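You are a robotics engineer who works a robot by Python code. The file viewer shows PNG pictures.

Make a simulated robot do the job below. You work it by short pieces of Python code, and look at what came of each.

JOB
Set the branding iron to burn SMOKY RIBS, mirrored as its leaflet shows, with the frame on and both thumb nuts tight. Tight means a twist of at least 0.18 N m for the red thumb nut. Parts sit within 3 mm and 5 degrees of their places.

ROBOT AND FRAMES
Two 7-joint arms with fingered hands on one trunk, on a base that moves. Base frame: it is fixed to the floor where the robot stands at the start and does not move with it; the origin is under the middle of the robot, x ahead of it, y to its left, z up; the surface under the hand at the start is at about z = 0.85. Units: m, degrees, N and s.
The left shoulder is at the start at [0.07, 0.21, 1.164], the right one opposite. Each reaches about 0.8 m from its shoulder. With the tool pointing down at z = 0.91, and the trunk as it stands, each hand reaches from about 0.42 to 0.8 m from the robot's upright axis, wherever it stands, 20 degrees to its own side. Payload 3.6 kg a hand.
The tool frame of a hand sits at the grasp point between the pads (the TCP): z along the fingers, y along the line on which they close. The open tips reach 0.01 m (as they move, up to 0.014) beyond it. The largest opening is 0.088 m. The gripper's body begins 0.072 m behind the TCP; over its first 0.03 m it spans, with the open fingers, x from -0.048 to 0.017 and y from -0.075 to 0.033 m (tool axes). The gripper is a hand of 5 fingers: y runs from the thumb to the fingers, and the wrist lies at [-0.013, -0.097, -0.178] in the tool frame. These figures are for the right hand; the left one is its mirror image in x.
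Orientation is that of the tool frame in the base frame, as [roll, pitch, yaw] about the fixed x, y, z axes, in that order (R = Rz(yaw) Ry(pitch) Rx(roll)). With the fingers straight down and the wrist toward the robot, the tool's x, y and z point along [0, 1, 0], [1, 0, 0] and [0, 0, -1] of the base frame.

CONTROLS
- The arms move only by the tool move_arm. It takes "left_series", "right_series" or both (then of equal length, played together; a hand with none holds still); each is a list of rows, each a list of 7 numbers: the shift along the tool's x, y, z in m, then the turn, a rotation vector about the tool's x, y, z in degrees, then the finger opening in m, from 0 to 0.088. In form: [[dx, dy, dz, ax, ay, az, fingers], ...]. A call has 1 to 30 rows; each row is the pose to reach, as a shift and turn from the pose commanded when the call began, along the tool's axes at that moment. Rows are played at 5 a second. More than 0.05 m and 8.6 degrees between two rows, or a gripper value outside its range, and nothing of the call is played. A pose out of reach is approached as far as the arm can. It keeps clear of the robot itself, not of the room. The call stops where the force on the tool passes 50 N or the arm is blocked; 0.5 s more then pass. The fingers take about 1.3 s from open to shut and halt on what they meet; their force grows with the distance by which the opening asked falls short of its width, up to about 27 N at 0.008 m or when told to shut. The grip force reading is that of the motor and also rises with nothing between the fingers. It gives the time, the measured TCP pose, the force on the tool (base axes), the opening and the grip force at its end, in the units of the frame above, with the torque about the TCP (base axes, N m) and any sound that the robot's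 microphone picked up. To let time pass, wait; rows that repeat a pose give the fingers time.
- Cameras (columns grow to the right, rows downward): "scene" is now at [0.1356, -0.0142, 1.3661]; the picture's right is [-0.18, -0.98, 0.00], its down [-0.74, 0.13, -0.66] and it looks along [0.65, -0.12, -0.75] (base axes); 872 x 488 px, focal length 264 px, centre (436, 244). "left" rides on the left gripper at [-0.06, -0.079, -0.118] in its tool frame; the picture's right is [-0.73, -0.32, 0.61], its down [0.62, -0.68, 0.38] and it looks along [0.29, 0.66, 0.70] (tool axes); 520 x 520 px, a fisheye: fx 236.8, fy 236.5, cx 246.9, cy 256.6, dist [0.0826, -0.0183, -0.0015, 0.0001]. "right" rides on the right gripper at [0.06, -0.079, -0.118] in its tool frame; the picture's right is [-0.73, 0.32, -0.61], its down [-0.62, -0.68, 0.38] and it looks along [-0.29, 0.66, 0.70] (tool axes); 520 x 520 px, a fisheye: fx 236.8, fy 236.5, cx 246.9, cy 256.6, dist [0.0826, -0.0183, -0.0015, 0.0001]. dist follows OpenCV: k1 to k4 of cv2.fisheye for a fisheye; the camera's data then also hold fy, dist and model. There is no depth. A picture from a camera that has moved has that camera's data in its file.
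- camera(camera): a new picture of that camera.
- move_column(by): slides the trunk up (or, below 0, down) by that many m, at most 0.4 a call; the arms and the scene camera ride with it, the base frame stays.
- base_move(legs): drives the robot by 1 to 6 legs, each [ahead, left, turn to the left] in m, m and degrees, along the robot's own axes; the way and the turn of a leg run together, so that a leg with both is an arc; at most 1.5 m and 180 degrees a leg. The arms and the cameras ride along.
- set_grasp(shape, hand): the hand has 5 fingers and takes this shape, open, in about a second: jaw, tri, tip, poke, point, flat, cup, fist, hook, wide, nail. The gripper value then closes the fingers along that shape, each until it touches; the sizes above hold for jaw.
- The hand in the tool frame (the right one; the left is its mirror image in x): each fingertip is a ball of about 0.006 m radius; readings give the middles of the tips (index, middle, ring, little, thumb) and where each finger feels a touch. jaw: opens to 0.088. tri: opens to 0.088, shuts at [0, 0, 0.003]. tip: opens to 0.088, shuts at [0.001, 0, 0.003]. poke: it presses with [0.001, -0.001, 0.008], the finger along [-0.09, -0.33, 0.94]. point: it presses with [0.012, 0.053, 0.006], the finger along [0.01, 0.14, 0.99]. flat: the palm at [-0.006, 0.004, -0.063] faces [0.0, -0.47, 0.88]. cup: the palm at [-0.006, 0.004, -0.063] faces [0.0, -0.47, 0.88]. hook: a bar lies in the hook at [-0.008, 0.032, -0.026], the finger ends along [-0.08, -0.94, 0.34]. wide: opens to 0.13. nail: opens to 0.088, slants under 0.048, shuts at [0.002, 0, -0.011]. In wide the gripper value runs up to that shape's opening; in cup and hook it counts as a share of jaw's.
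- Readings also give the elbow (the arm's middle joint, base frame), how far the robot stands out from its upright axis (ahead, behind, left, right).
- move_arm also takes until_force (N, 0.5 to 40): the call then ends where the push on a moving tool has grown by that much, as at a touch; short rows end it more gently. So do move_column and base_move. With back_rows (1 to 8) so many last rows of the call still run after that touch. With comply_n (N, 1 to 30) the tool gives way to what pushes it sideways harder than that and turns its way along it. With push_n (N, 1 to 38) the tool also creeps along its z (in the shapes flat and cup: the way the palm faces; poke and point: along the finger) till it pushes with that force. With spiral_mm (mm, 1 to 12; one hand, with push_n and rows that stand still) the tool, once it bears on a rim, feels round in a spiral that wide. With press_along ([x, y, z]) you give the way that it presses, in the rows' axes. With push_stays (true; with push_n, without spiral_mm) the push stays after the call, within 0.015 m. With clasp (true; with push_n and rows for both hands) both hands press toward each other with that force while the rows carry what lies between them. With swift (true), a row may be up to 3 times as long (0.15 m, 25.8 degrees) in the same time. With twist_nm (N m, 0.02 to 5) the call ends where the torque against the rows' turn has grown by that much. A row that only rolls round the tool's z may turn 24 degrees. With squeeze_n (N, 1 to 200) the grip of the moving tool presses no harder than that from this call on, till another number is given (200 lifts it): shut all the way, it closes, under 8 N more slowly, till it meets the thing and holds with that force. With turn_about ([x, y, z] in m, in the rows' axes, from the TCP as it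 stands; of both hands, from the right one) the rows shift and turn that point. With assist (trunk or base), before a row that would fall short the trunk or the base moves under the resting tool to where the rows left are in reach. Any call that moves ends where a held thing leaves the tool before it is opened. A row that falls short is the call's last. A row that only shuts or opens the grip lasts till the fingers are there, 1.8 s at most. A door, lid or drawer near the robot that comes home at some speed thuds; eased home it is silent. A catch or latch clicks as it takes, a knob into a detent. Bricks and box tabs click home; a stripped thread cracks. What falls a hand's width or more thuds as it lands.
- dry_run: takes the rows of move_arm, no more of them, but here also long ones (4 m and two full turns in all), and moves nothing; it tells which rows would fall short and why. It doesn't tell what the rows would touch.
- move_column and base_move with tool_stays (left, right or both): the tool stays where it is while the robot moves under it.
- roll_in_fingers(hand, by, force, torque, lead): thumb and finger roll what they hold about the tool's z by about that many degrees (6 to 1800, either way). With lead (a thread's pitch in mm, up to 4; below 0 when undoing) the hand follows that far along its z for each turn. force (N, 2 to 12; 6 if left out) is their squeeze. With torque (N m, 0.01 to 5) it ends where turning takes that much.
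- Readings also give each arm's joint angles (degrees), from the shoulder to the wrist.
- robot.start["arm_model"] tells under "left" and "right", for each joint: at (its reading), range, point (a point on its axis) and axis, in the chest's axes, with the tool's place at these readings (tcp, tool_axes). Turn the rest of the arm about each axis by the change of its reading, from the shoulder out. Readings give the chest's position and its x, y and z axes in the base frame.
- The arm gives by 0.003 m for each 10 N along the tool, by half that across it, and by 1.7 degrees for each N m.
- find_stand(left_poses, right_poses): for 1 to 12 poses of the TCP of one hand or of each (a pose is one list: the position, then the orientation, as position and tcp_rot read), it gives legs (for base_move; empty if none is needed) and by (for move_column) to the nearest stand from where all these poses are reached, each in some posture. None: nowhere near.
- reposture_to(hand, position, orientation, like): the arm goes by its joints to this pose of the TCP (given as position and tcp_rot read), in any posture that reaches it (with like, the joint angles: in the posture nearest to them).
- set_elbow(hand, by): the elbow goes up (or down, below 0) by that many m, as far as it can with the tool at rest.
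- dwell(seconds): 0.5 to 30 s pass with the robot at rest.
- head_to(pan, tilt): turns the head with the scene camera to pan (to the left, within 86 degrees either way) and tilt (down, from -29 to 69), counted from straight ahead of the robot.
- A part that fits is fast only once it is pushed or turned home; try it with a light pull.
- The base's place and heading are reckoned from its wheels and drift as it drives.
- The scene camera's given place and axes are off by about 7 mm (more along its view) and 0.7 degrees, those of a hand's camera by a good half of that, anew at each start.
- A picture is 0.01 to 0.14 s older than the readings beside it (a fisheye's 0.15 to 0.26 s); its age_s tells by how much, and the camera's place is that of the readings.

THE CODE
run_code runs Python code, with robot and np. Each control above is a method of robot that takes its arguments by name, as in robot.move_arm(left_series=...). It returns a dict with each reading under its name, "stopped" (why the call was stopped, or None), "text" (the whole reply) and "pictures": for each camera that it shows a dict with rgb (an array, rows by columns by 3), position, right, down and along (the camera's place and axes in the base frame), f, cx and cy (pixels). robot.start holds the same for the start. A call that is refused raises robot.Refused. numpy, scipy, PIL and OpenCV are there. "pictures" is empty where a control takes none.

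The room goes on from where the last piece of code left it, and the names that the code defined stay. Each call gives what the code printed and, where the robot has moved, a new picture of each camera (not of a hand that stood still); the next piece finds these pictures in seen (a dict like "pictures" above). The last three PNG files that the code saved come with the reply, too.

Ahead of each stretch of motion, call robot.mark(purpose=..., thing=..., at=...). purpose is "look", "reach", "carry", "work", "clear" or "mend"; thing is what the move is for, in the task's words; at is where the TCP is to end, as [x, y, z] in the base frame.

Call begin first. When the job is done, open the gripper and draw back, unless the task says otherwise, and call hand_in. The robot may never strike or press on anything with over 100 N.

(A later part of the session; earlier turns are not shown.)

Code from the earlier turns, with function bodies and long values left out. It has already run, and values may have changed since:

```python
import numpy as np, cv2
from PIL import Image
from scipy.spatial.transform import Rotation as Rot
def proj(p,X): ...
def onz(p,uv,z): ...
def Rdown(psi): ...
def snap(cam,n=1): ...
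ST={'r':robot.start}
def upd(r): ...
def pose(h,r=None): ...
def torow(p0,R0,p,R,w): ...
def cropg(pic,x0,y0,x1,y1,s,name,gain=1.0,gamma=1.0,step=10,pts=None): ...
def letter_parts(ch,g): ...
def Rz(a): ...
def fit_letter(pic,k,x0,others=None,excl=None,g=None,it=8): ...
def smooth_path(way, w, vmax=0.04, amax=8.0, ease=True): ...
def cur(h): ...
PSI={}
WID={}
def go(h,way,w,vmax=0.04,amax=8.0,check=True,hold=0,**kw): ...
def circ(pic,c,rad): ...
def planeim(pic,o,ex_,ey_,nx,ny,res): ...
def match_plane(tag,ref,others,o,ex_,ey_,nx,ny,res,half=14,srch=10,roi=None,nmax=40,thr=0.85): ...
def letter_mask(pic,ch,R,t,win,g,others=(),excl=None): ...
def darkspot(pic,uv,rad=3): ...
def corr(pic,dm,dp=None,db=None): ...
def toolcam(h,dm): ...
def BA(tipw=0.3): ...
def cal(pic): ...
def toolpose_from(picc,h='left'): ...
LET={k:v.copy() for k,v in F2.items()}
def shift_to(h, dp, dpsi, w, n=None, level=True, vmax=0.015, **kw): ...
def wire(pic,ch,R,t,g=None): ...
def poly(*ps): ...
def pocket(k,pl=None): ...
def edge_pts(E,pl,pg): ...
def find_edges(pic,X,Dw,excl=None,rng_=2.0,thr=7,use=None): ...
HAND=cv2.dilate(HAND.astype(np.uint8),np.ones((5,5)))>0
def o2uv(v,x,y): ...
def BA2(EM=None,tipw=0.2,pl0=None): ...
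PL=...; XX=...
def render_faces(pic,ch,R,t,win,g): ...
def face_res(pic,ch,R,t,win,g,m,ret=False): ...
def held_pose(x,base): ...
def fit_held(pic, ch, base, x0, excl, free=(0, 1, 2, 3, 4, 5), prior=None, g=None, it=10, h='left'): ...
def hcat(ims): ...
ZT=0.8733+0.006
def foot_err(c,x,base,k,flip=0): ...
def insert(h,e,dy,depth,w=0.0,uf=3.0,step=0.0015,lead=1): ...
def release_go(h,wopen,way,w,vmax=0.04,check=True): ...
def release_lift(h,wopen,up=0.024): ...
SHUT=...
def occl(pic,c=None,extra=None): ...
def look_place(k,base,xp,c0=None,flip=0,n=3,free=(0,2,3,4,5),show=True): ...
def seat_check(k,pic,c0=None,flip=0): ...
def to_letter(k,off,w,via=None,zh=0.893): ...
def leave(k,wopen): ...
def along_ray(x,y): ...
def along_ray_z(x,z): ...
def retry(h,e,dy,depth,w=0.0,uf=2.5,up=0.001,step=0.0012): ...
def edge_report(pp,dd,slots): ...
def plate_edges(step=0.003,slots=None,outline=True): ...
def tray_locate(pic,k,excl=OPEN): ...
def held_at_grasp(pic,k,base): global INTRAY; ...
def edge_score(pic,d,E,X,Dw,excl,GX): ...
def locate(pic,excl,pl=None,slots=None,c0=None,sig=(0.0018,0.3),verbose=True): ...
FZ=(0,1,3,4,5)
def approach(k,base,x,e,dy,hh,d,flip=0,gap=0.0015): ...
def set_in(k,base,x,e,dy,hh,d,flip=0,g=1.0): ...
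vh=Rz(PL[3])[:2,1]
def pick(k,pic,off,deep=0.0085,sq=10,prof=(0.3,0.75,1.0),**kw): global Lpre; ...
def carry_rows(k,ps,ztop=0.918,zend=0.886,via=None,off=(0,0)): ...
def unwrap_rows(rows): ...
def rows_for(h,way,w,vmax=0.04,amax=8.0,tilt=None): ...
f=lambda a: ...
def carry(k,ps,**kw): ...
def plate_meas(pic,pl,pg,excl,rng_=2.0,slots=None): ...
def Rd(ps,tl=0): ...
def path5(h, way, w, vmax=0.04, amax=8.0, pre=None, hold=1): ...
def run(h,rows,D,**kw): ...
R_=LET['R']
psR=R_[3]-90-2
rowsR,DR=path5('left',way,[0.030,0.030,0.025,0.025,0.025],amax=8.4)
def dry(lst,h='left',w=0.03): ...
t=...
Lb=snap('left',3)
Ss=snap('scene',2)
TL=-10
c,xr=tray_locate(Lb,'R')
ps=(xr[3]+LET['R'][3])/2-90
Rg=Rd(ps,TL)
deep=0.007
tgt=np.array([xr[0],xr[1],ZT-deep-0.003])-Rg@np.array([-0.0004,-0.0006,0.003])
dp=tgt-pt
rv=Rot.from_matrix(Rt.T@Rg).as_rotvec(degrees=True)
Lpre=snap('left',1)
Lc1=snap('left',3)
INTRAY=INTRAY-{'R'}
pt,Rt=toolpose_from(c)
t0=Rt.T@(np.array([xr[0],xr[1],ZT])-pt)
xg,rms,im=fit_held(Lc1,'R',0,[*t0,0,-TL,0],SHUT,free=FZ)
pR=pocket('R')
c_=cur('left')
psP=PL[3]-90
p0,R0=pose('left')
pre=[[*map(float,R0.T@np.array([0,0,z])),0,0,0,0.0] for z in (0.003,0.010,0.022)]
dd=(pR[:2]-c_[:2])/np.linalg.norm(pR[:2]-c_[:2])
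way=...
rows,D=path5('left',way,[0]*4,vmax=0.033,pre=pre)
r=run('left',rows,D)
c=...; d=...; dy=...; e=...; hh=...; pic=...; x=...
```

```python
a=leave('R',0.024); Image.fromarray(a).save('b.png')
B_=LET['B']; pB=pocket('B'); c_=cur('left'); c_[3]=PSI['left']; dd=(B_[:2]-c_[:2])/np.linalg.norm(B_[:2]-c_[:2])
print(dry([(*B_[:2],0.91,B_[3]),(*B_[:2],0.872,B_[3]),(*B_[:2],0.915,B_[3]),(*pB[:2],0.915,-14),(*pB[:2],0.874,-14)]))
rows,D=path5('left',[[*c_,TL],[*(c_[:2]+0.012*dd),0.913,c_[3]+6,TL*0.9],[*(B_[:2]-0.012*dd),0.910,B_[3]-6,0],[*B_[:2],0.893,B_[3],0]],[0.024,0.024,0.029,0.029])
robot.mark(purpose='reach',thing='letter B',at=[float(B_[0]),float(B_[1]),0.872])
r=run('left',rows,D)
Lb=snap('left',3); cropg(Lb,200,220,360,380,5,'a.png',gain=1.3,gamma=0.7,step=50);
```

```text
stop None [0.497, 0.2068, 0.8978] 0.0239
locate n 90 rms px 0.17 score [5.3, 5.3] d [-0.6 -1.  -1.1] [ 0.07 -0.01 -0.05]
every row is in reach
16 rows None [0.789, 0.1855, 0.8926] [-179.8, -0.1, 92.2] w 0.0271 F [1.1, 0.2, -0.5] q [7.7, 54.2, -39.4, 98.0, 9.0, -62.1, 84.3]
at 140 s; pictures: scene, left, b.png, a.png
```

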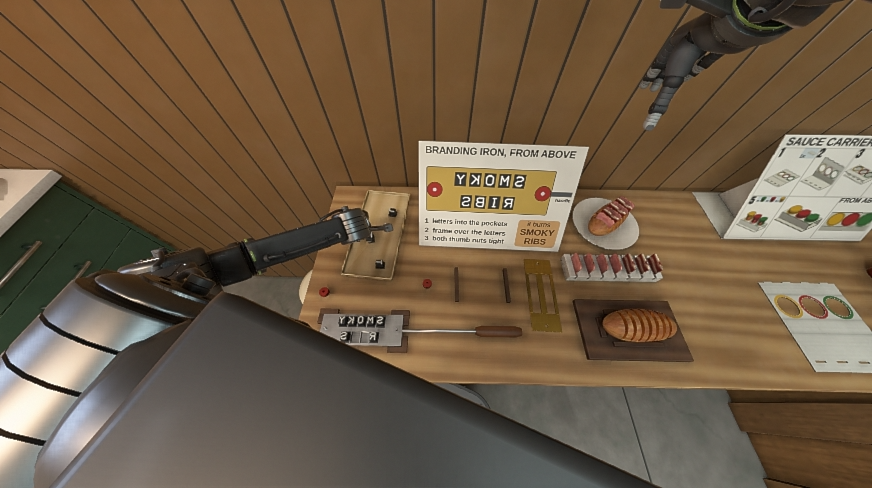

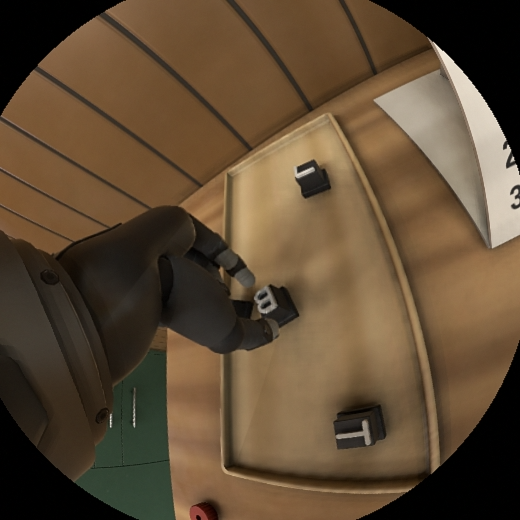

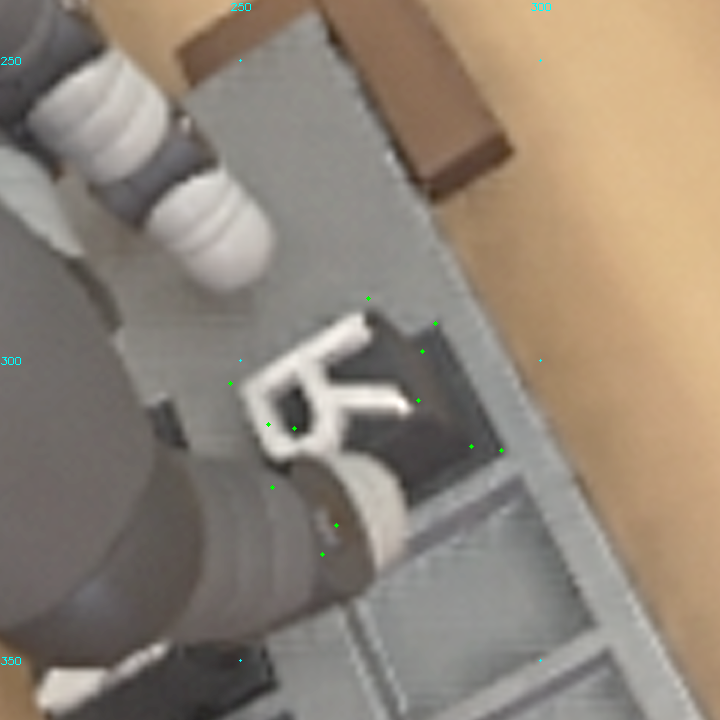

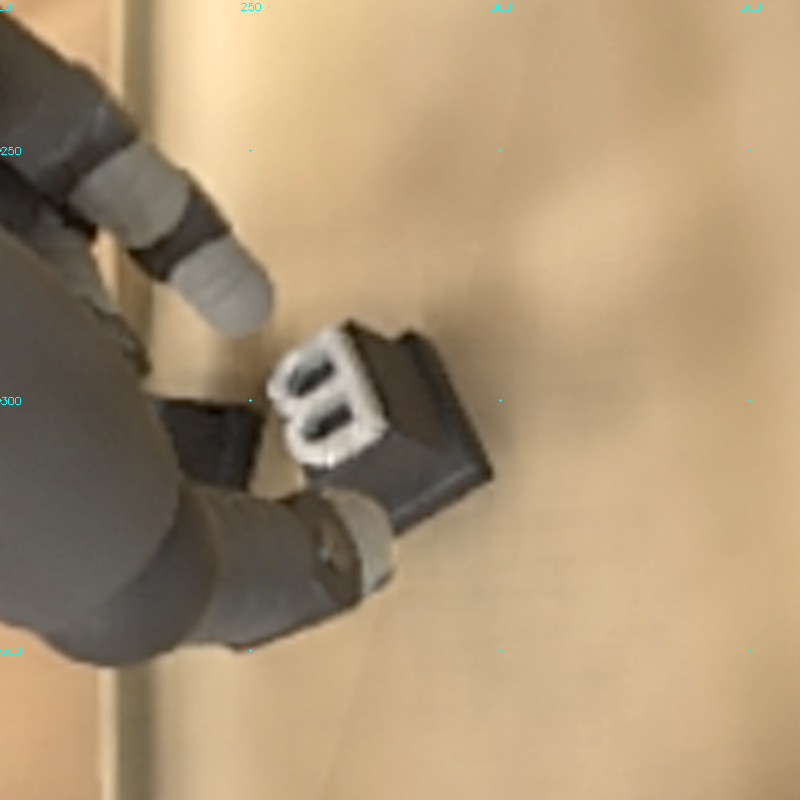

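```python
GY=-0.0002; WID['left']=0.029
r=pick('B',Lb,0,deep=0.007,prof=(0.2,0.7,1.0))
Lc1=snap('left',3); xg,img=held_at_grasp(Lc1,'B',90)
assert 0.012<r['left_width']<0.021 and abs(xg[0])<0.003 and np.abs(xg[3:]).max()<5
o=Rz(PL[3])[:2,:2]@np.array([0.0018,0.0006])
r=carry('B',PL[3],zend=0.888,off=o)
pic,c,d,x,e,dy,hh=look_place('B',90,xg,free=FZ)
Image.fromarray(hcat([cropg(q,225,265,300,340,6,None,gain=1.3,gamma=0.7) for q in (Lpre,Lc1,pic)])).save('b.png')
```

```text
tray d [-0.6  0.4 -1.2] [-0.02  0.02 -0.26] [('B', [1.5, 0.5, -2.5], 14.3), ('L', [1.0, 1.1, 1.0], 14.2), ('T', [0.1, -0.3, 0.2], 13.2)]
B [ 0.791   0.184   0.8793 -0.286 ] shift [  2.6  -1.4 -18.5] -0.9
None [0.7908, 0.1816, 0.8736] [0.6, 0.4, 0.6] 
w 0.0127 grip 9.6 touch [[-0.0011, 0.0104, 0.0038], None, None, None, [-0.0002, -0.0097, 0.0031]] F [-0.2, 0.3, -0.6]
tray d [ 0.5 -0.3 -0.1] [-0.01 -0.02 -0.04] [('L', [-0.5, 0.5, 0.5], 13.6), ('T', [-0.6, 0.4, -0.1], 13.3)]
at grasp [ 0.93  1.13 -7.34  1.2  -0.41  1.53] 13.5
16 None [0.5069, 0.2549, 0.8867] [179.7, 0.0, 75.7] w 0.0136 touch [[-0.0005, 0.0113, 0.0039], None, None, None, [-0.0013, -0.0085, 0.0032]] q [-31.2, 64.5, -52.1, 129.2, -36.0, -69.4, 111.4]
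locate n 76 rms px 0.24 score [5.16, 5.17] d [-0.1 -0.4 -0.1] [ 0.01  0.04 -0.3 ]
held [ 0.17  1.7  -7.34  2.56 -0.48  1.22] 10.1
foot->pocket mm (u,v,z) [-1.49 -0.13 -8.13] bottom over rim 6.1 dyaw 1.4 tilt [2.3 0.4]
at 146 s; pictures: scene, left, a.png, b.png
```

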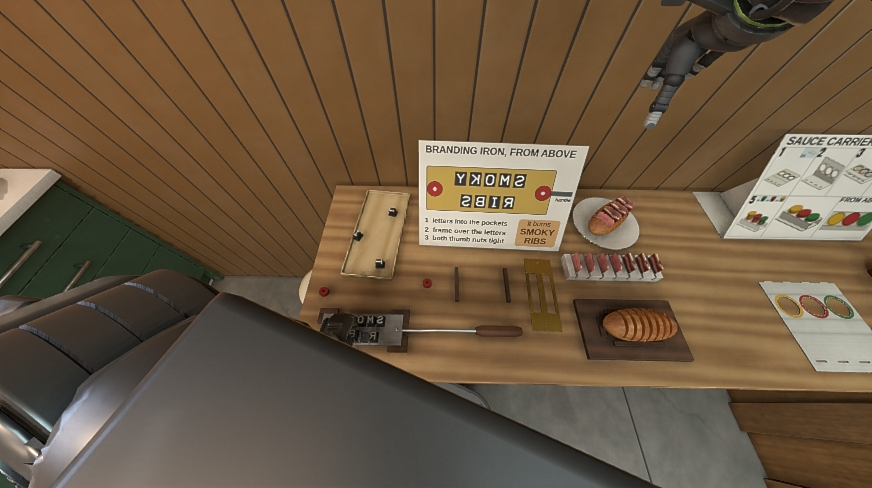

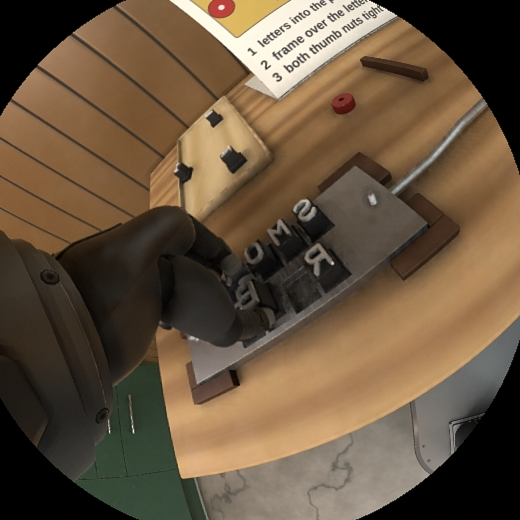

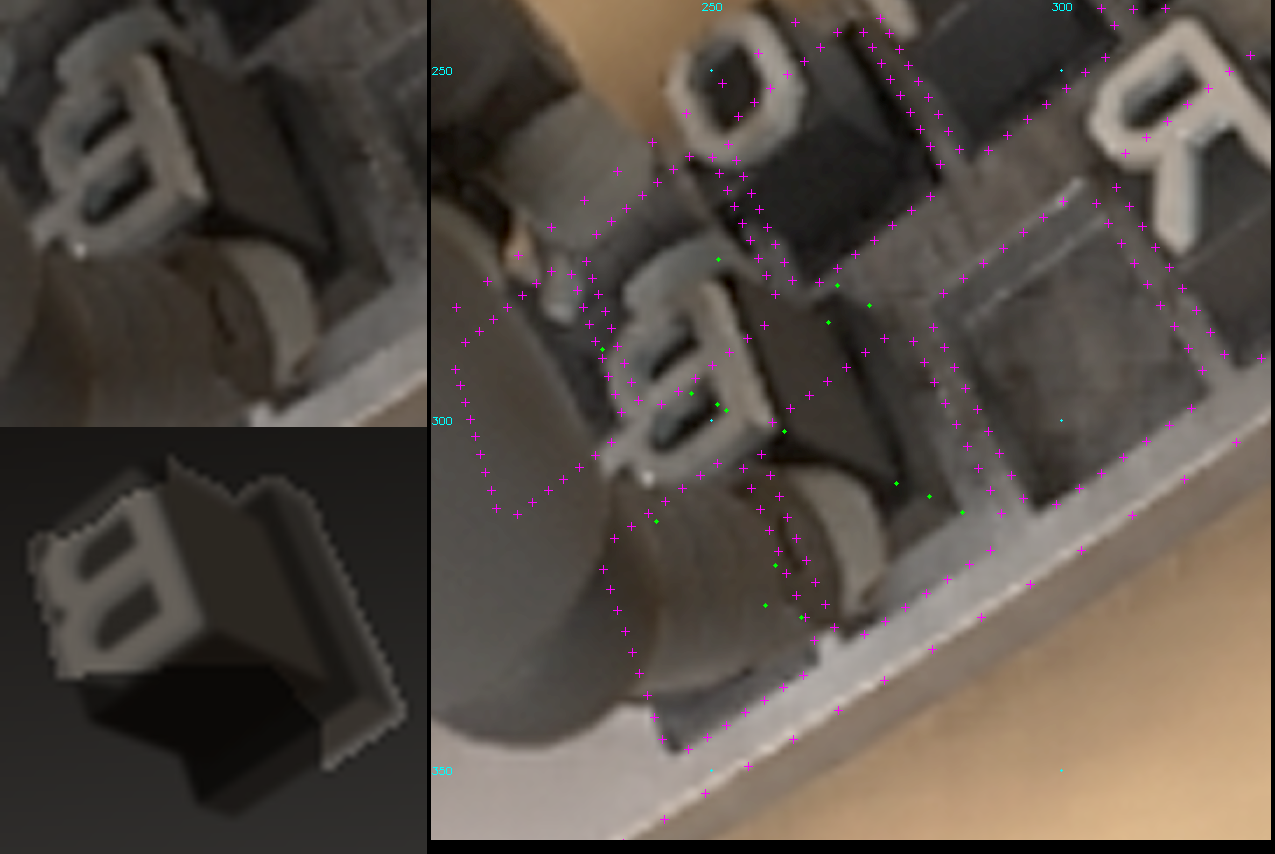

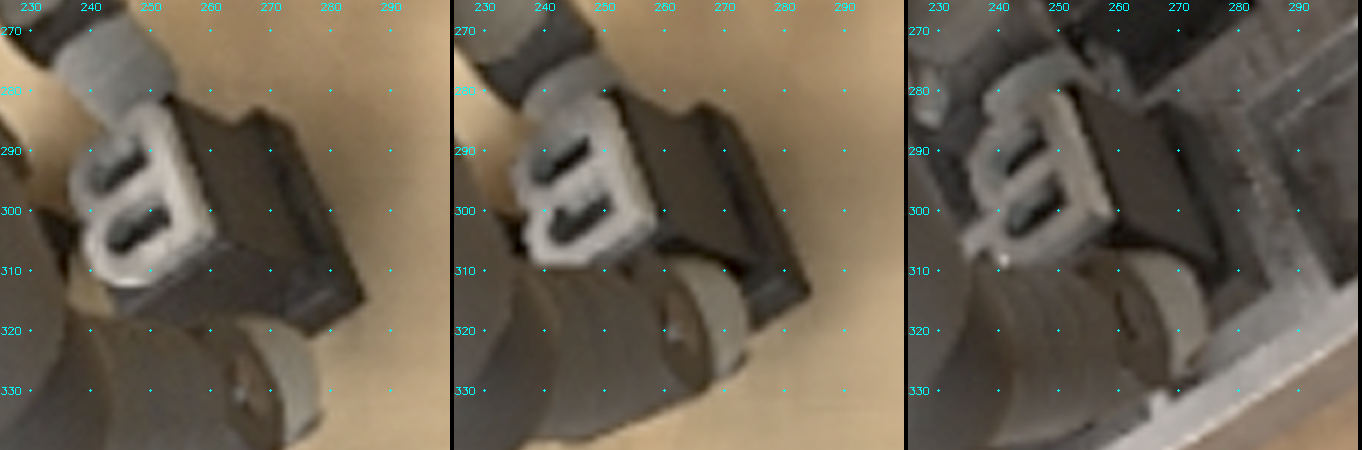

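```python
pic,c,d,x,e,dy,hh=approach('B',90,x,e,dy,hh,d); Image.open('a.png').save('b.png')
if np.linalg.norm(e[:2])<0.0016 and abs(dy)<2.5: pic,c,d,x,e,dy,hh=set_in('B',90,x,e,dy,hh,d); print(ST['r']['left_touch'])
```

```text
None [0.5075, 0.2547, 0.8814] 0.0136 [-0.9, 0.0, 0.4]
locate n 70 rms px 0.17 score [5.12, 5.12, 5.12] d [-1.  -1.8  0.3] [ 0.08  0.04 -0.29]
held [ 0.12  1.68 -7.34  3.09 -0.52  1.29] 10.3
foot->pocket mm (u,v,z) [-0.19 -0.42 -3.38] bottom over rim 1.4 dyaw 0.9 tilt [2.8 0.4]
stop stopped in row 10 (left hand): the force on the tool changed by as much as was asked; the commanded pose now lies on the row's line, as far along as the tool got pos [0.5082, 0.2541, 0.8748] sank mm 6.6 w 0.0127 F [0.3, -0.1, -0.7] []
locate n 70 rms px 0.21 score [4.94, 4.94, 4.95] d [-1.8 -2.3 -1.3] [ 0.1  -0.   -0.24]
held [-0.09  0.22 -7.34  1.78 -2.43 -0.48] 10.3
foot->pocket mm (u,v,z) [0.7  1.02 4.32] bottom over rim -6.3 dyaw -0.8 tilt [1.6 2.3]
[[-0.0007, 0.0102, 0.0024], None, None, None, [-0.0004, -0.0102, 0.0031]]
at 150 s; pictures: scene, left, b.png, a.png
```

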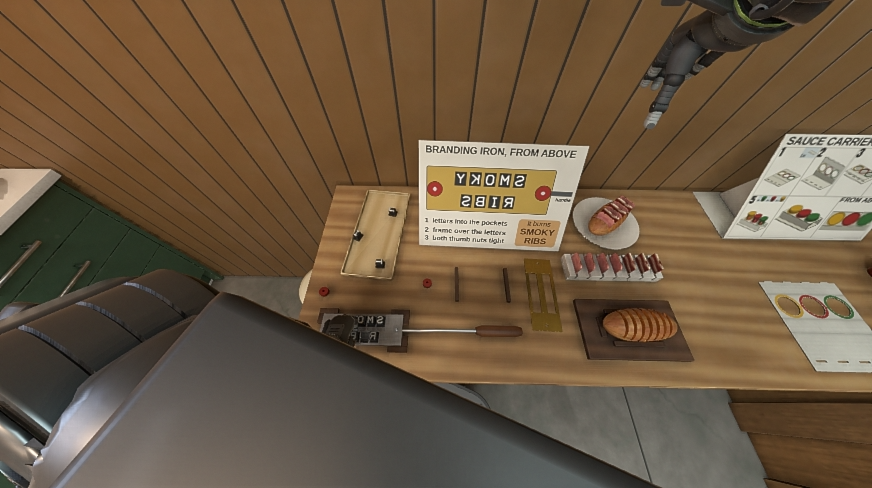

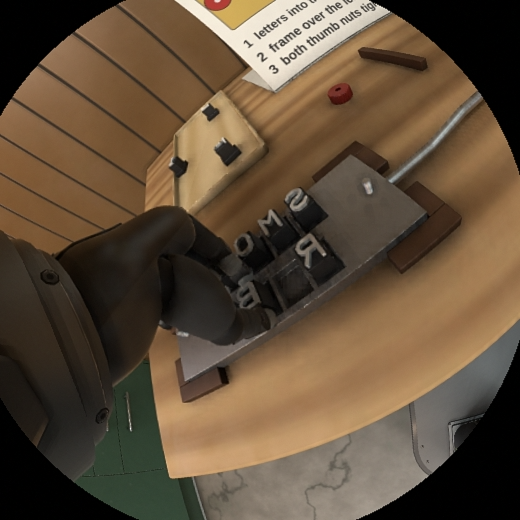

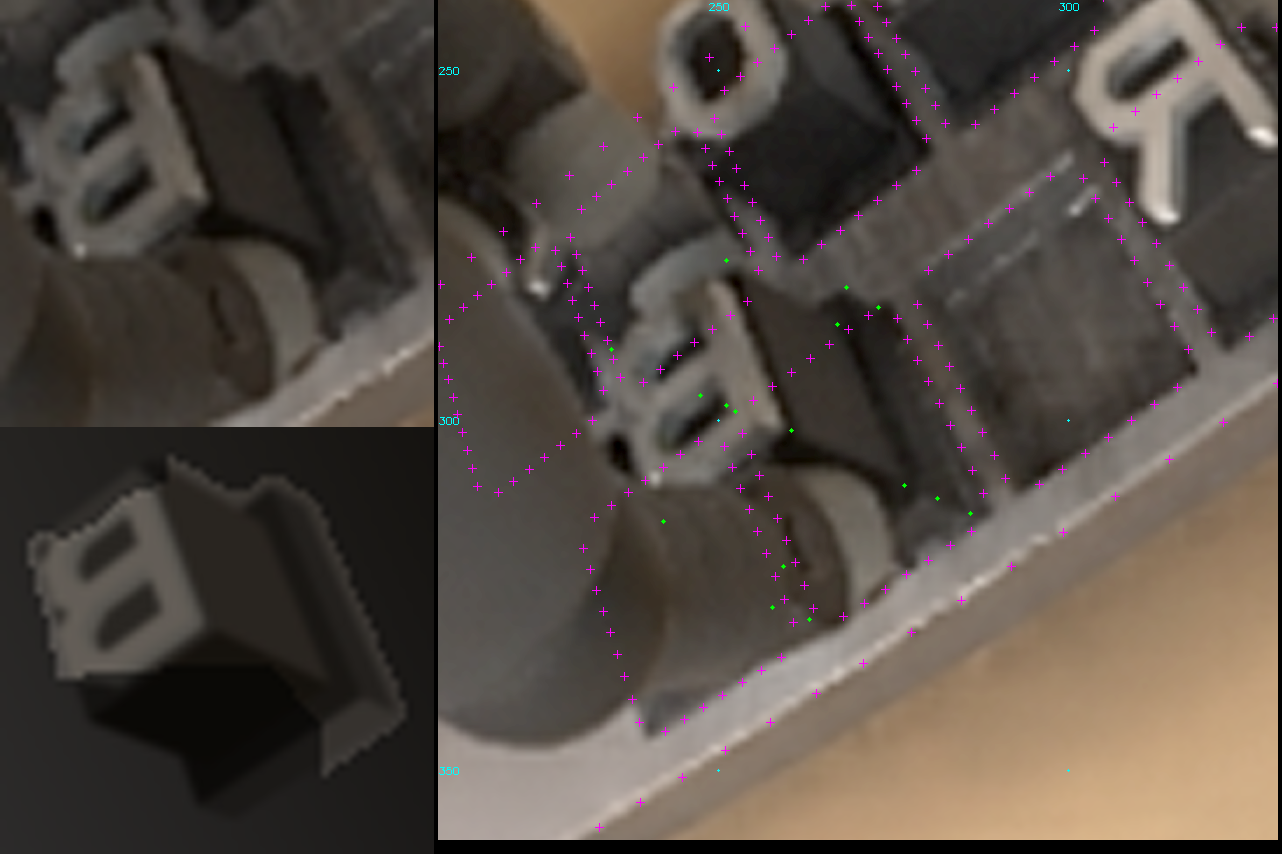

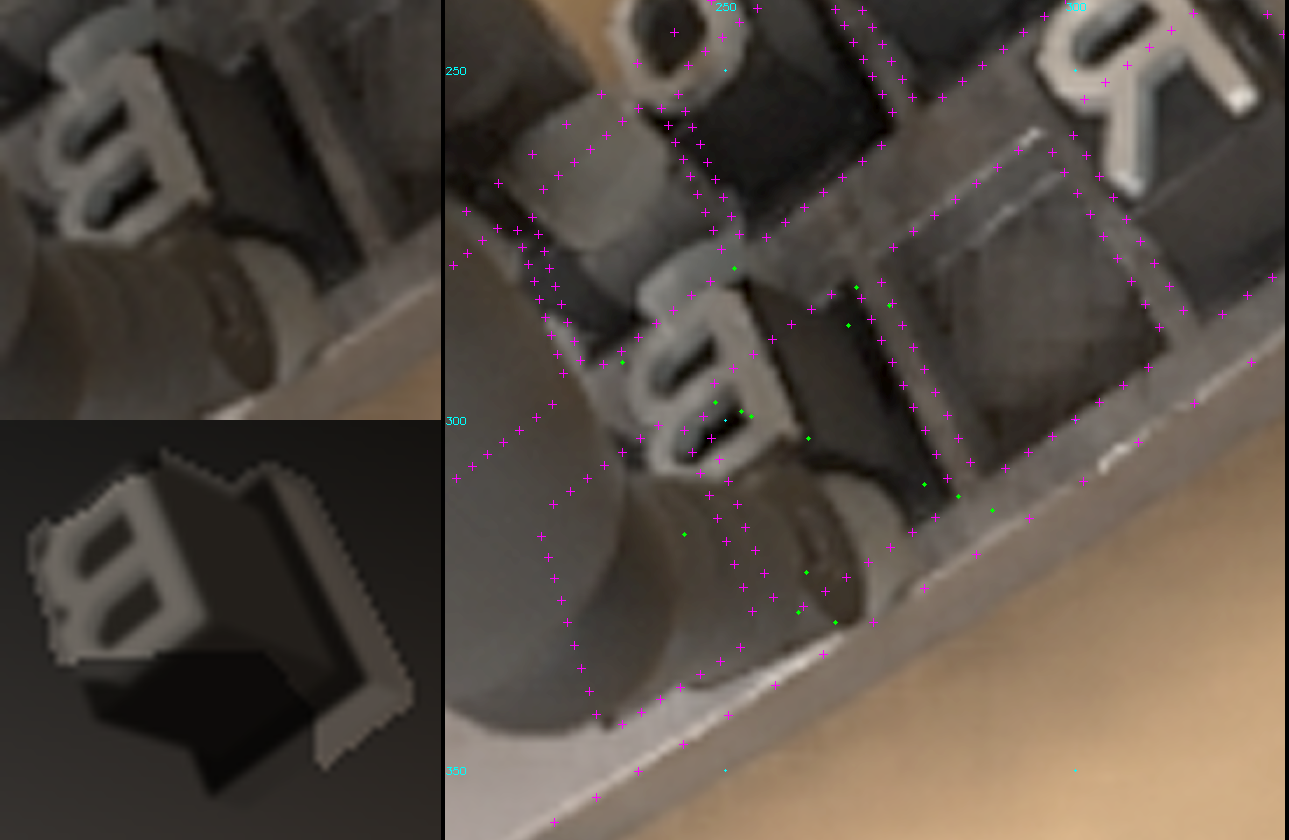

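```python
cB=cal(Lb); print([onz(cB,uv,0.862)[:2] for uv in ((226,440),(224,370),(226,200))],LET['I'])
a=leave('B',0.025); Image.fromarray(a).save('b.png')
Lb=to_letter('I',0,0.029)
cropg(Lb,200,220,360,380,5,'a.png',gain=1.3,gamma=0.7,step=50);
```

```text
[array([0.7147, 0.2652]), array([0.7677, 0.2482]), array([0.9399, 0.1894])] [  0.8066   0.2218   0.8793 -38.3689]
stop None [0.5075, 0.2537, 0.8988] 0.0255
locate n 73 rms px 0.18 score [5.37, 5.37] d [-1.8 -1.1 -2. ] [ 0.07  0.02 -0.31]
left rows 11 stop None pos [0.8067 0.2237 0.8922] rot [-179.9, 0.2, 51.8] err mm [ 0.1  1.9 -0.8] w 0.0289 grip 0.1 F [0.1, 0.3, 0.6]
q [15.5, 70.5, -55.5, 90.0, 35.3, -20.3, 43.4]
at 155 s; pictures: scene, left, b.png, a.png
```

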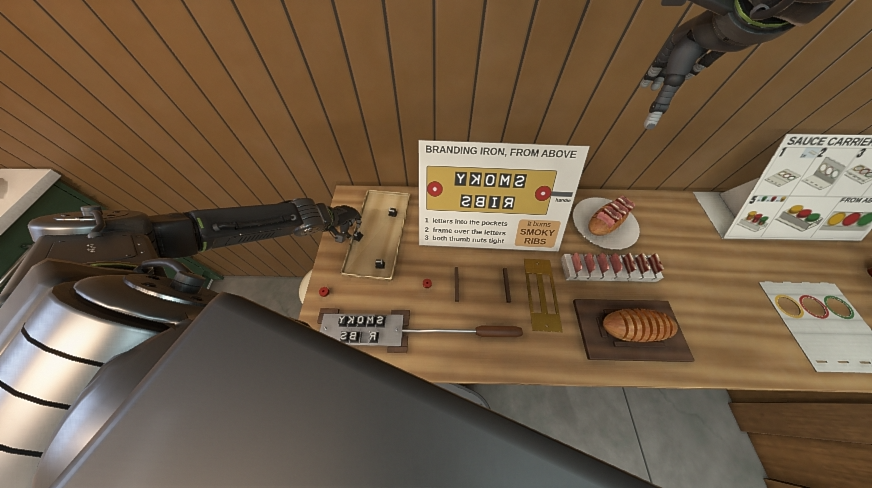

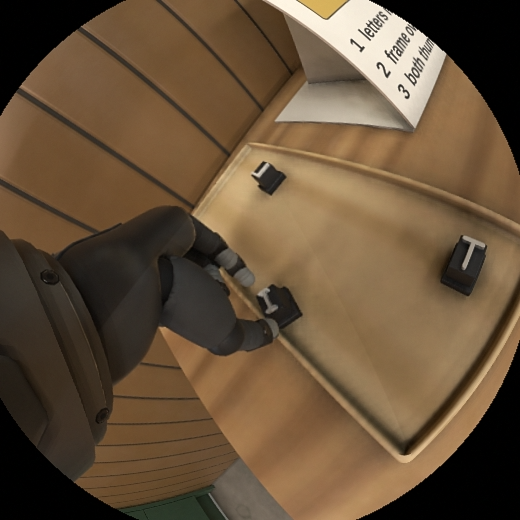

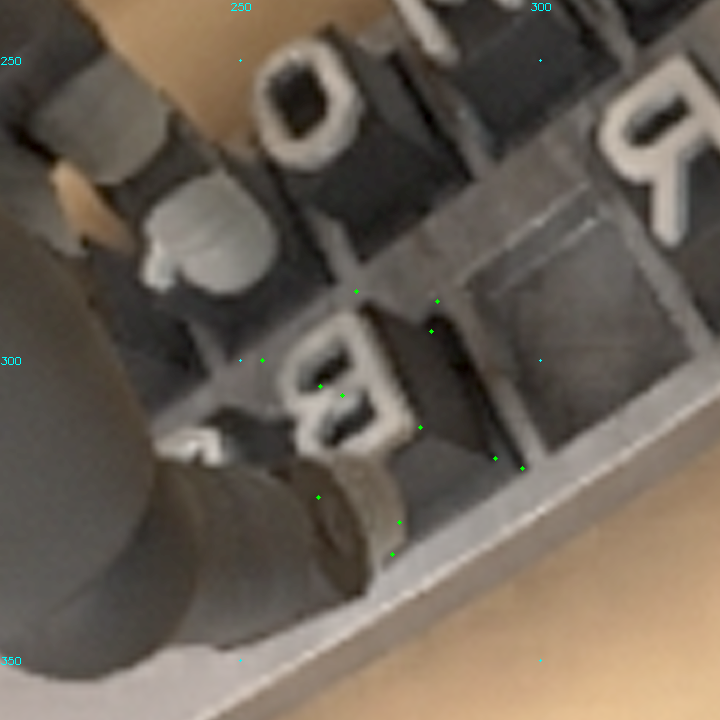

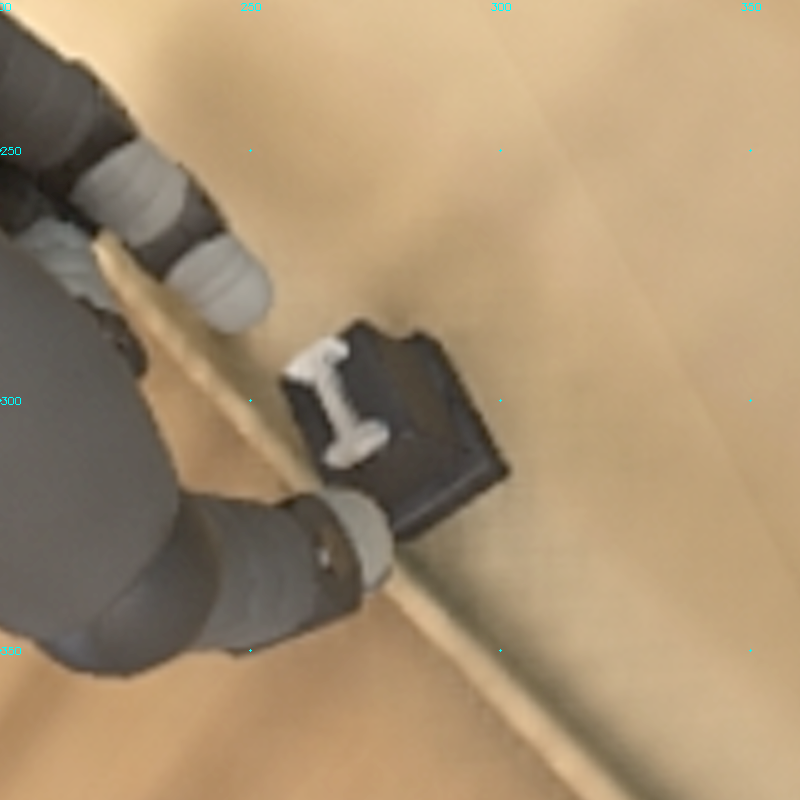

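```python
GY=0.0003
r=pick('I',Lb,0,deep=0.0065,prof=(0.2,0.7,1.0))
Lc1=snap('left',3); xg,img=held_at_grasp(Lc1,'I',90)
assert 0.011<r['left_width']<0.021 and abs(xg[0])<0.003 and np.abs(xg[3:]).max()<5
r=carry('I',PL[3],zend=0.888,off=o*0.5)
pic,c,d,x,e,dy,hh=look_place('I',90,xg,free=FZ)
Image.fromarray(hcat([cropg(q,225,265,300,340,6,None,gain=1.3,gamma=0.7) for q in (Lpre,Lc1,pic)])).save('b.png')
```

```text
tray d [-0.5 -0.  -0.5] [0.   0.03 0.04] [('L', [1.2, -0.8, -1.1], 11.8), ('I', [1.0, -0.1, -0.0], 10.4)]
I [  0.8067   0.2218   0.8793 -38.3287] shift [ -0.7  -3.1 -19.3] -0.1
None [0.8056, 0.2215, 0.8734] [0.7, -0.2, 0.1] 
w 0.0162 grip 9.9 touch [[0.0001, 0.0091, 0.003], None, None, None, [0.0003, -0.0104, 0.002]] F [0.3, 0.0, -0.2]
tray d [ 0.1  0.5 -0.3] [0.02 0.01 0.1 ] [('L', [0.3, -1.4, -1.7], 12.4)]
at grasp [ 0.45 -0.58 -6.23 -1.39 -1.17 -0.37] 9.1
16 None [0.5002, 0.228, 0.8888] [179.7, -0.3, 75.5] w 0.0157 touch [[-0.0001, 0.0102, 0.0028], None, None, None, [0.0, -0.0105, 0.0015]] q [-28.2, 59.7, -53.5, 129.9, -34.9, -72.7, 105.9]
locate n 56 rms px 0.2 score [5.04, 5.03] d [-2.1 -0.4 -0.3] [ 0.02  0.02 -0.23]
held [ 0.41  0.25 -6.23  0.65 -1.76 -1.22] 11.0
foot->pocket mm (u,v,z) [ 1.47  2.67 -8.58] bottom over rim 6.6 dyaw -0.8 tilt [0.3 1.5]
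at 162 s; pictures: scene, left, a.png, b.png
```

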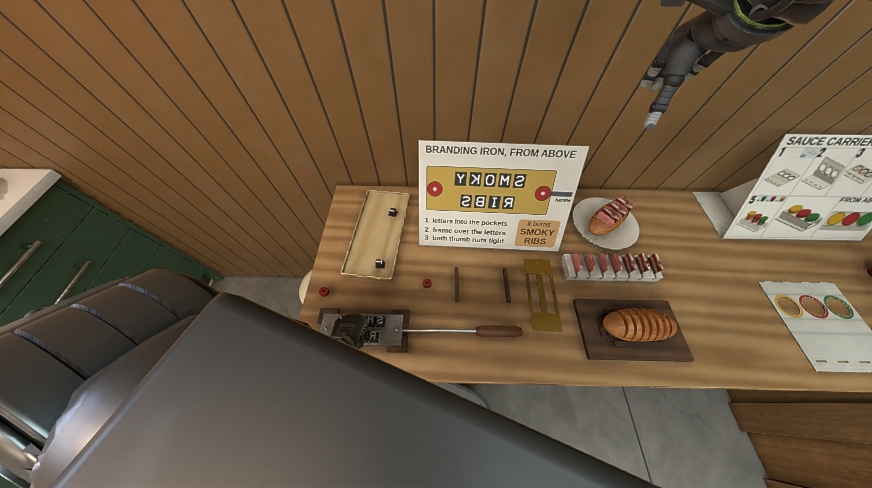

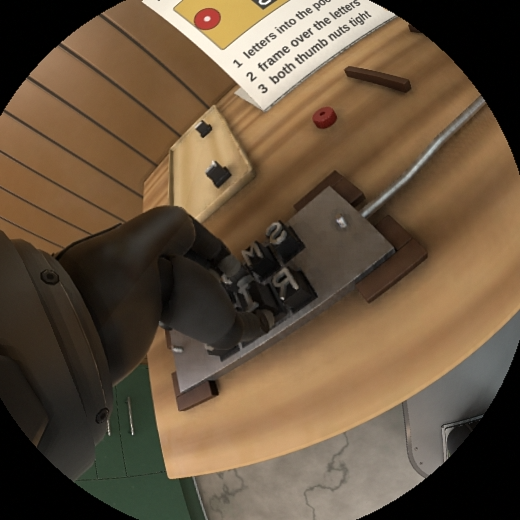

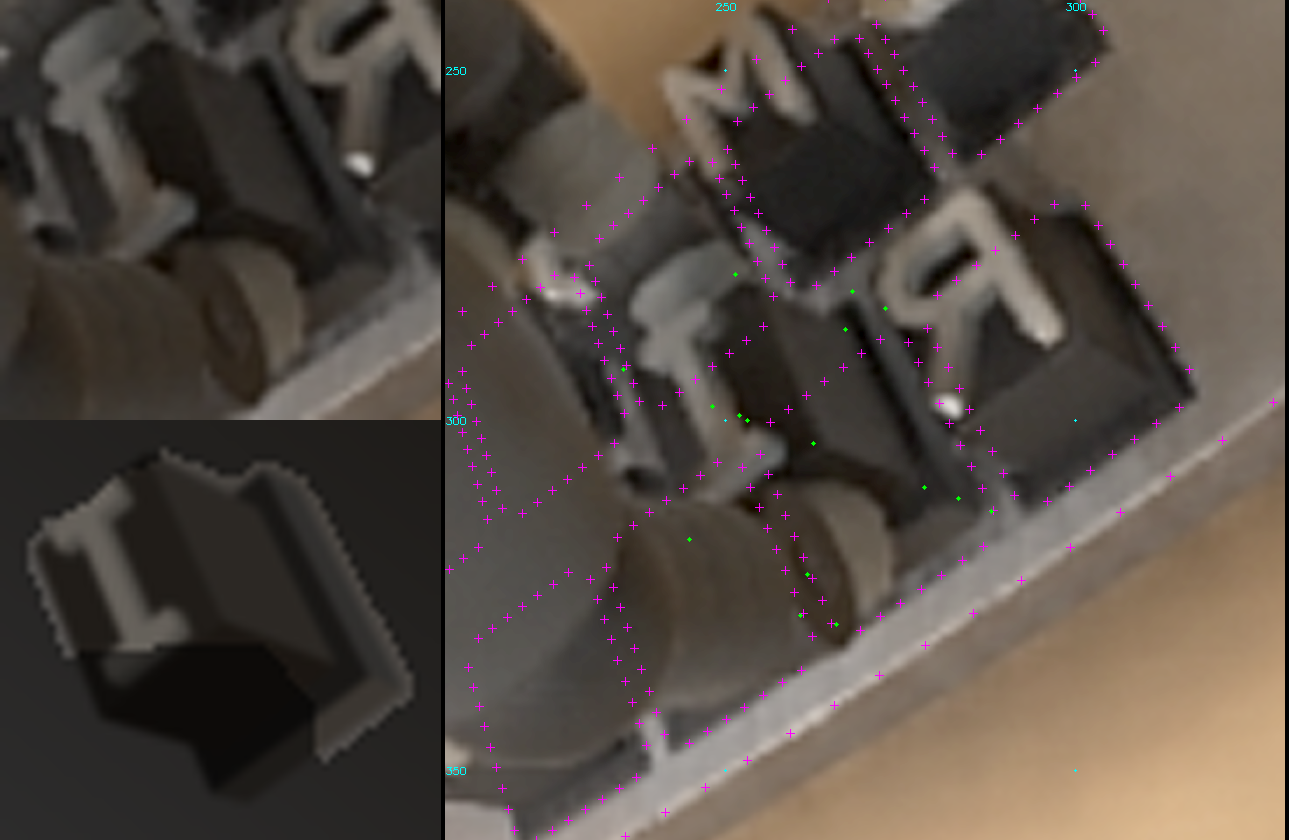

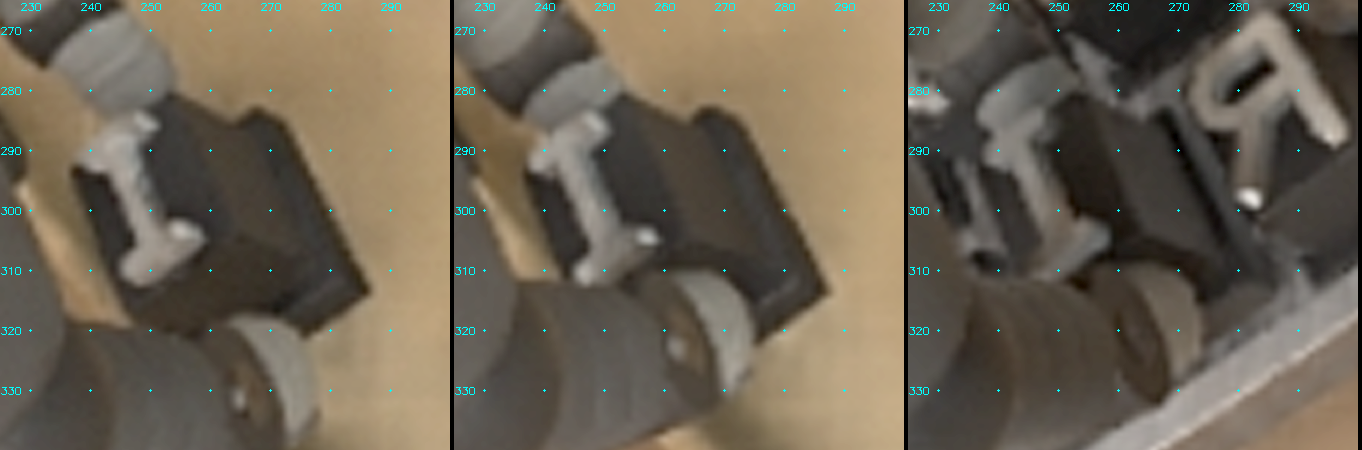

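```python
pic,c,d,x,e,dy,hh=approach('I',90,x,e,dy,hh,d); Image.open('a.png').save('b.png')
if np.linalg.norm(e[:2])<0.0016 and abs(dy)<2.5: pic,c,d,x,e,dy,hh=set_in('I',90,x,e,dy,hh,d); print(ST['r']['left_touch'])
```

```text
None [0.5035, 0.23, 0.883] 0.0157 [-0.4, -0.2, -0.6]
locate n 57 rms px 0.15 score [4.9, 4.9, 4.9] d [-1.2 -1.5  0.5] [ 0.    0.02 -0.16]
held [ 0.5   0.45 -6.23  1.8  -2.05 -1.19] 7.9
foot->pocket mm (u,v,z) [-0.76 -1.1  -3.37] bottom over rim 1.4 dyaw -0.3 tilt [1.5 1.8]
stop stopped in row 12 (left hand): the force on the tool changed by as much as was asked; the commanded pose now lies on the row's line, as far along as the tool got pos [0.5027, 0.2307, 0.8748] sank mm 8.2 w 0.0162 F [-0.2, 0.4, 1.8] []
locate n 53 rms px 0.13 score [5.01, 5.01, 5.0] d [-1.6 -1.7 -0.8] [ 0.01  0.02 -0.2 ]
held [ 0.64  0.1  -6.23  2.12 -1.86 -2.2 ] 14.7
foot->pocket mm (u,v,z) [-0.39  0.33  6.03] bottom over rim -8.0 dyaw -1.3 tilt [1.8 1.5]
[[0.0004, 0.0095, 0.0044], None, None, None, [0.0001, -0.0103, 0.0011]]
at 165 s; pictures: scene, left, b.png, a.png
```

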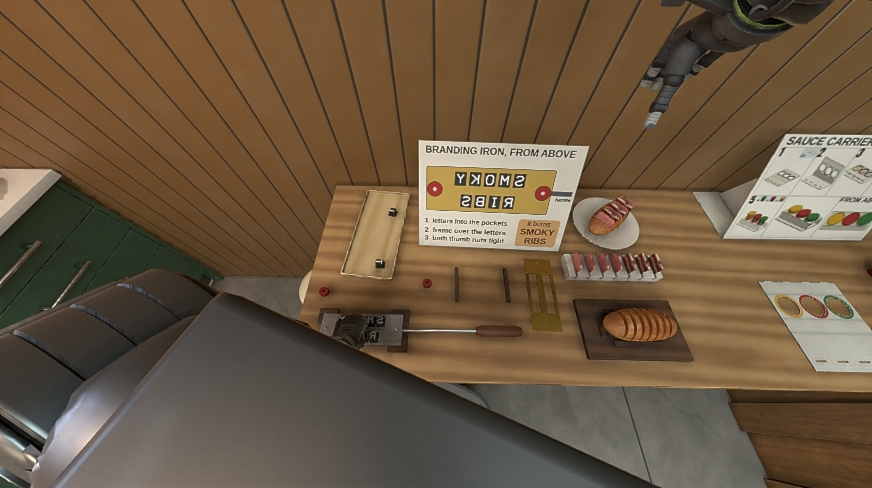

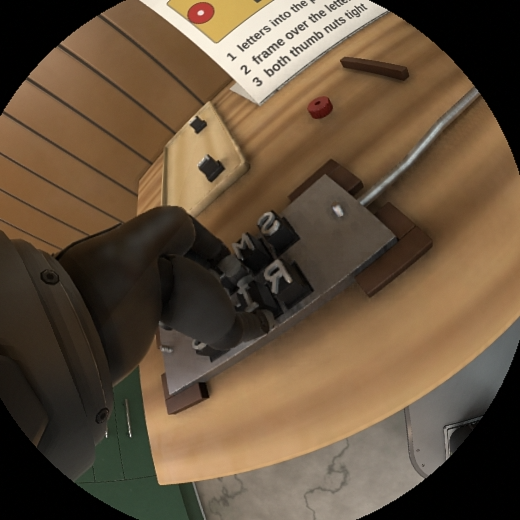

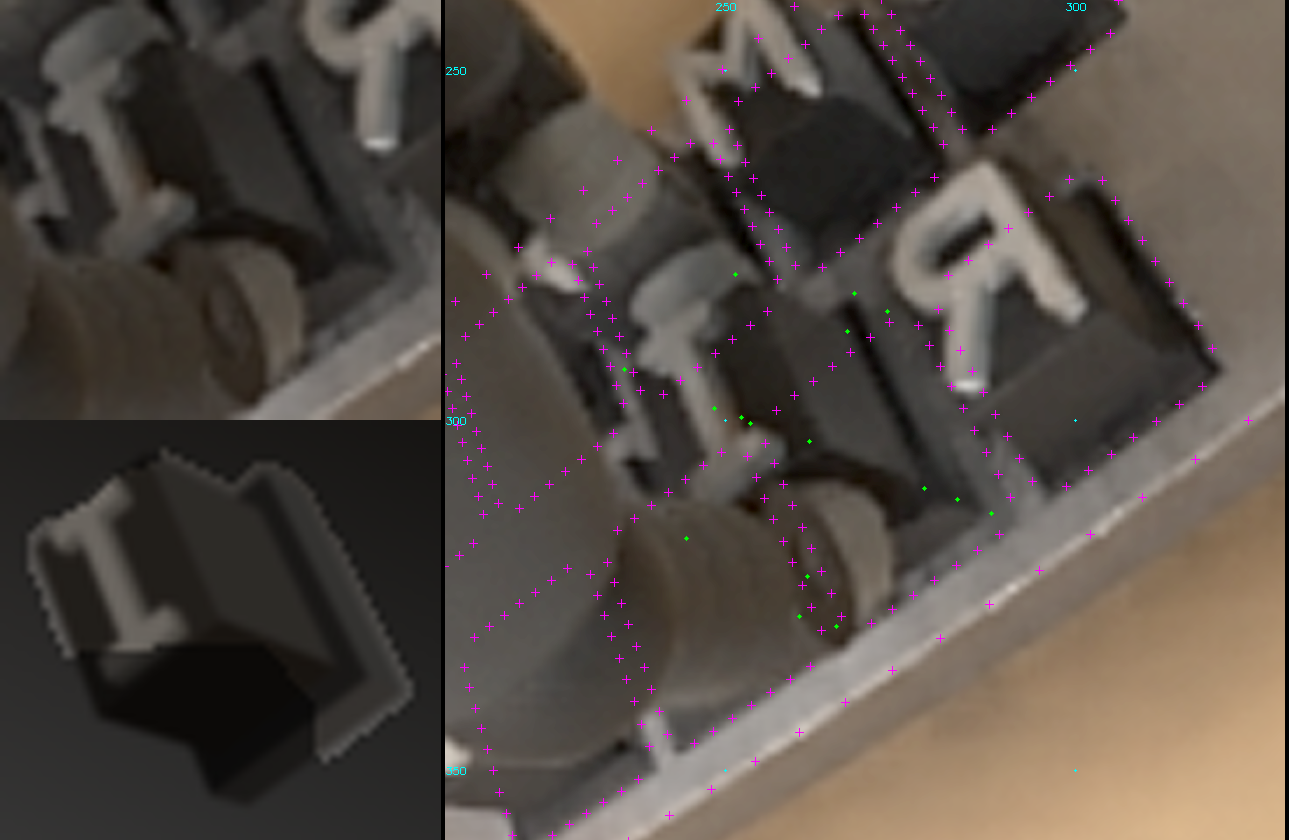

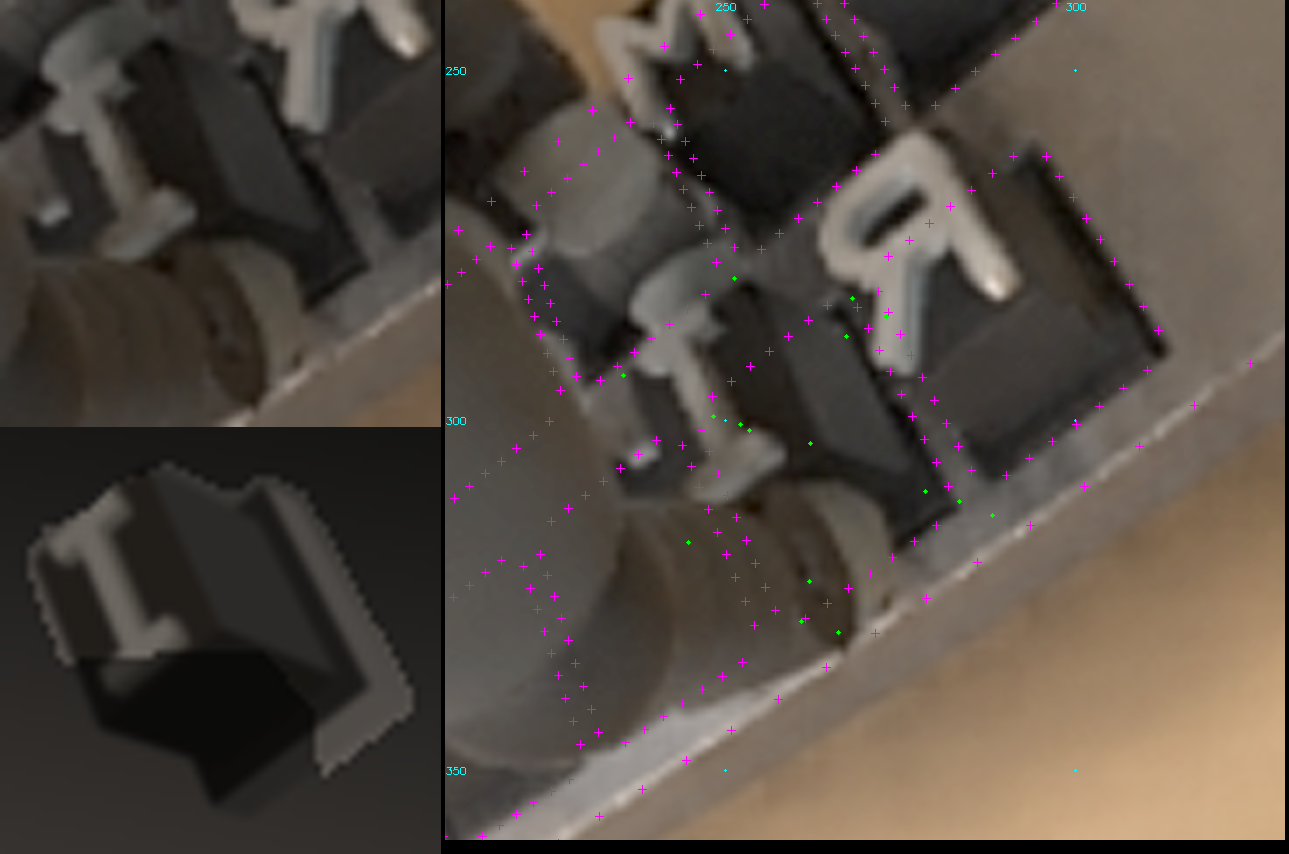

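```python
a=leave('I',0.025); Image.fromarray(a).save('c.png')
def ortho_uv(p,u0,u1,v0,v1,z,res=0.0005,grid=0.02,gain=1.0,gamma=1.0,phi=None):
    Q=Rz(PL[3] if phi is None else phi); us=np.arange(u1,u0,-res); vs=np.arange(v1,v0,-res); U,V=np.meshgrid(us,vs,indexing='ij')
    W=np.stack([U,V,np.full_like(U,z)],-1)@Q.T; uv=proj(p,W).astype(np.float32); im=cv2.remap(p['rgb'],uv[...,0],uv[...,1],cv2.INTER_CUBIC)
    im=(np.clip(im/255.*gain,0,1)**gamma*255).astype(np.uint8).copy()
    if grid:
        for gx in np.arange(np.ceil(u0/grid)*grid,u1,grid):
            r_=int(round((u1-gx)/res)); cv2.putText(im,'%.3f'%gx,(2,r_+4),0,0.38,(0,255,255),1)
            for gy in np.arange(np.ceil(v0/grid)*grid,v1,grid): cv2.drawMarker(im,(int(round((v1-gy)/res)),r_),(0,255,255),cv2.MARKER_CROSS,5,1)
        for gy in np.arange(np.ceil(v0/grid)*grid,v1,grid): cv2.putText(im,'%.2f'%gy,(int(round((v1-gy)/res))-14,12),0,0.36,(0,255,255),1)
    return im
Rn=snap('right',4); Sn=snap('scene',4)
Image.fromarray(hcat([ortho_uv(Rn,0.40,0.72,-0.28,0.04,0.851,0.0005,gain=1.3),ortho_uv(R0,0.40,0.72,-0.28,0.04,0.851,0.0005,gain=1.3)])).save('a.png')
Image.fromarray(ortho_uv(Sn,0.40,0.76,-0.28,0.24,0.851,0.0005,gain=1.2)).save('b.png')
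print(Rz(PL[3]).T@XX['nutA'],Rz(PL[3]).T@XX['nutB'],Rz(PL[3]).T@PL[:3])
```

```text
stop None [0.5036, 0.2308, 0.8988] 0.0257
locate n 58 rms px 0.14 score [5.12, 5.12] d [-1.7 -0.5 -0.4] [ 0.02  0.03 -0.25]
Traceback (most recent call last):
  File "code75", line 14, in <module>
    Image.fromarray(hcat([ortho_uv(Rn,0.40,0.72,-0.28,0.04,0.851,0.0005,gain=1.3),ortho_uv(R0,0.40,0.72,-0.28,0.04,0.851,0.0005,gain=1.3)])).save('a.png')
                                                                                  ~~~~~~~~^^^^^^^^^^^^^^^^^^^^^^^^^^^^^^^^^^^^^^^^^^^^^^^
  File "code75", line 5, in ortho_uv
    W=np.stack([U,V,np.full_like(U,z)],-1)@Q.T; uv=proj(p,W).astype(np.float32); im=cv2.remap(p['rgb'],uv[...,0],uv[...,1],cv2.INTER_CUBIC)
                                                   ~~~~^^^^^
  File "code2", line 8, in proj
    X=np.asarray(X,float); c=(X-np.array(p['position']))@camR(p)
                                         ~^^^^^^^^^^^^
IndexError: only integers, slices (`:`), ellipsis (`...`), numpy.newaxis (`None`) and integer or boolean arrays are valid indices
at 167 s; pictures: scene, left, c.png
```

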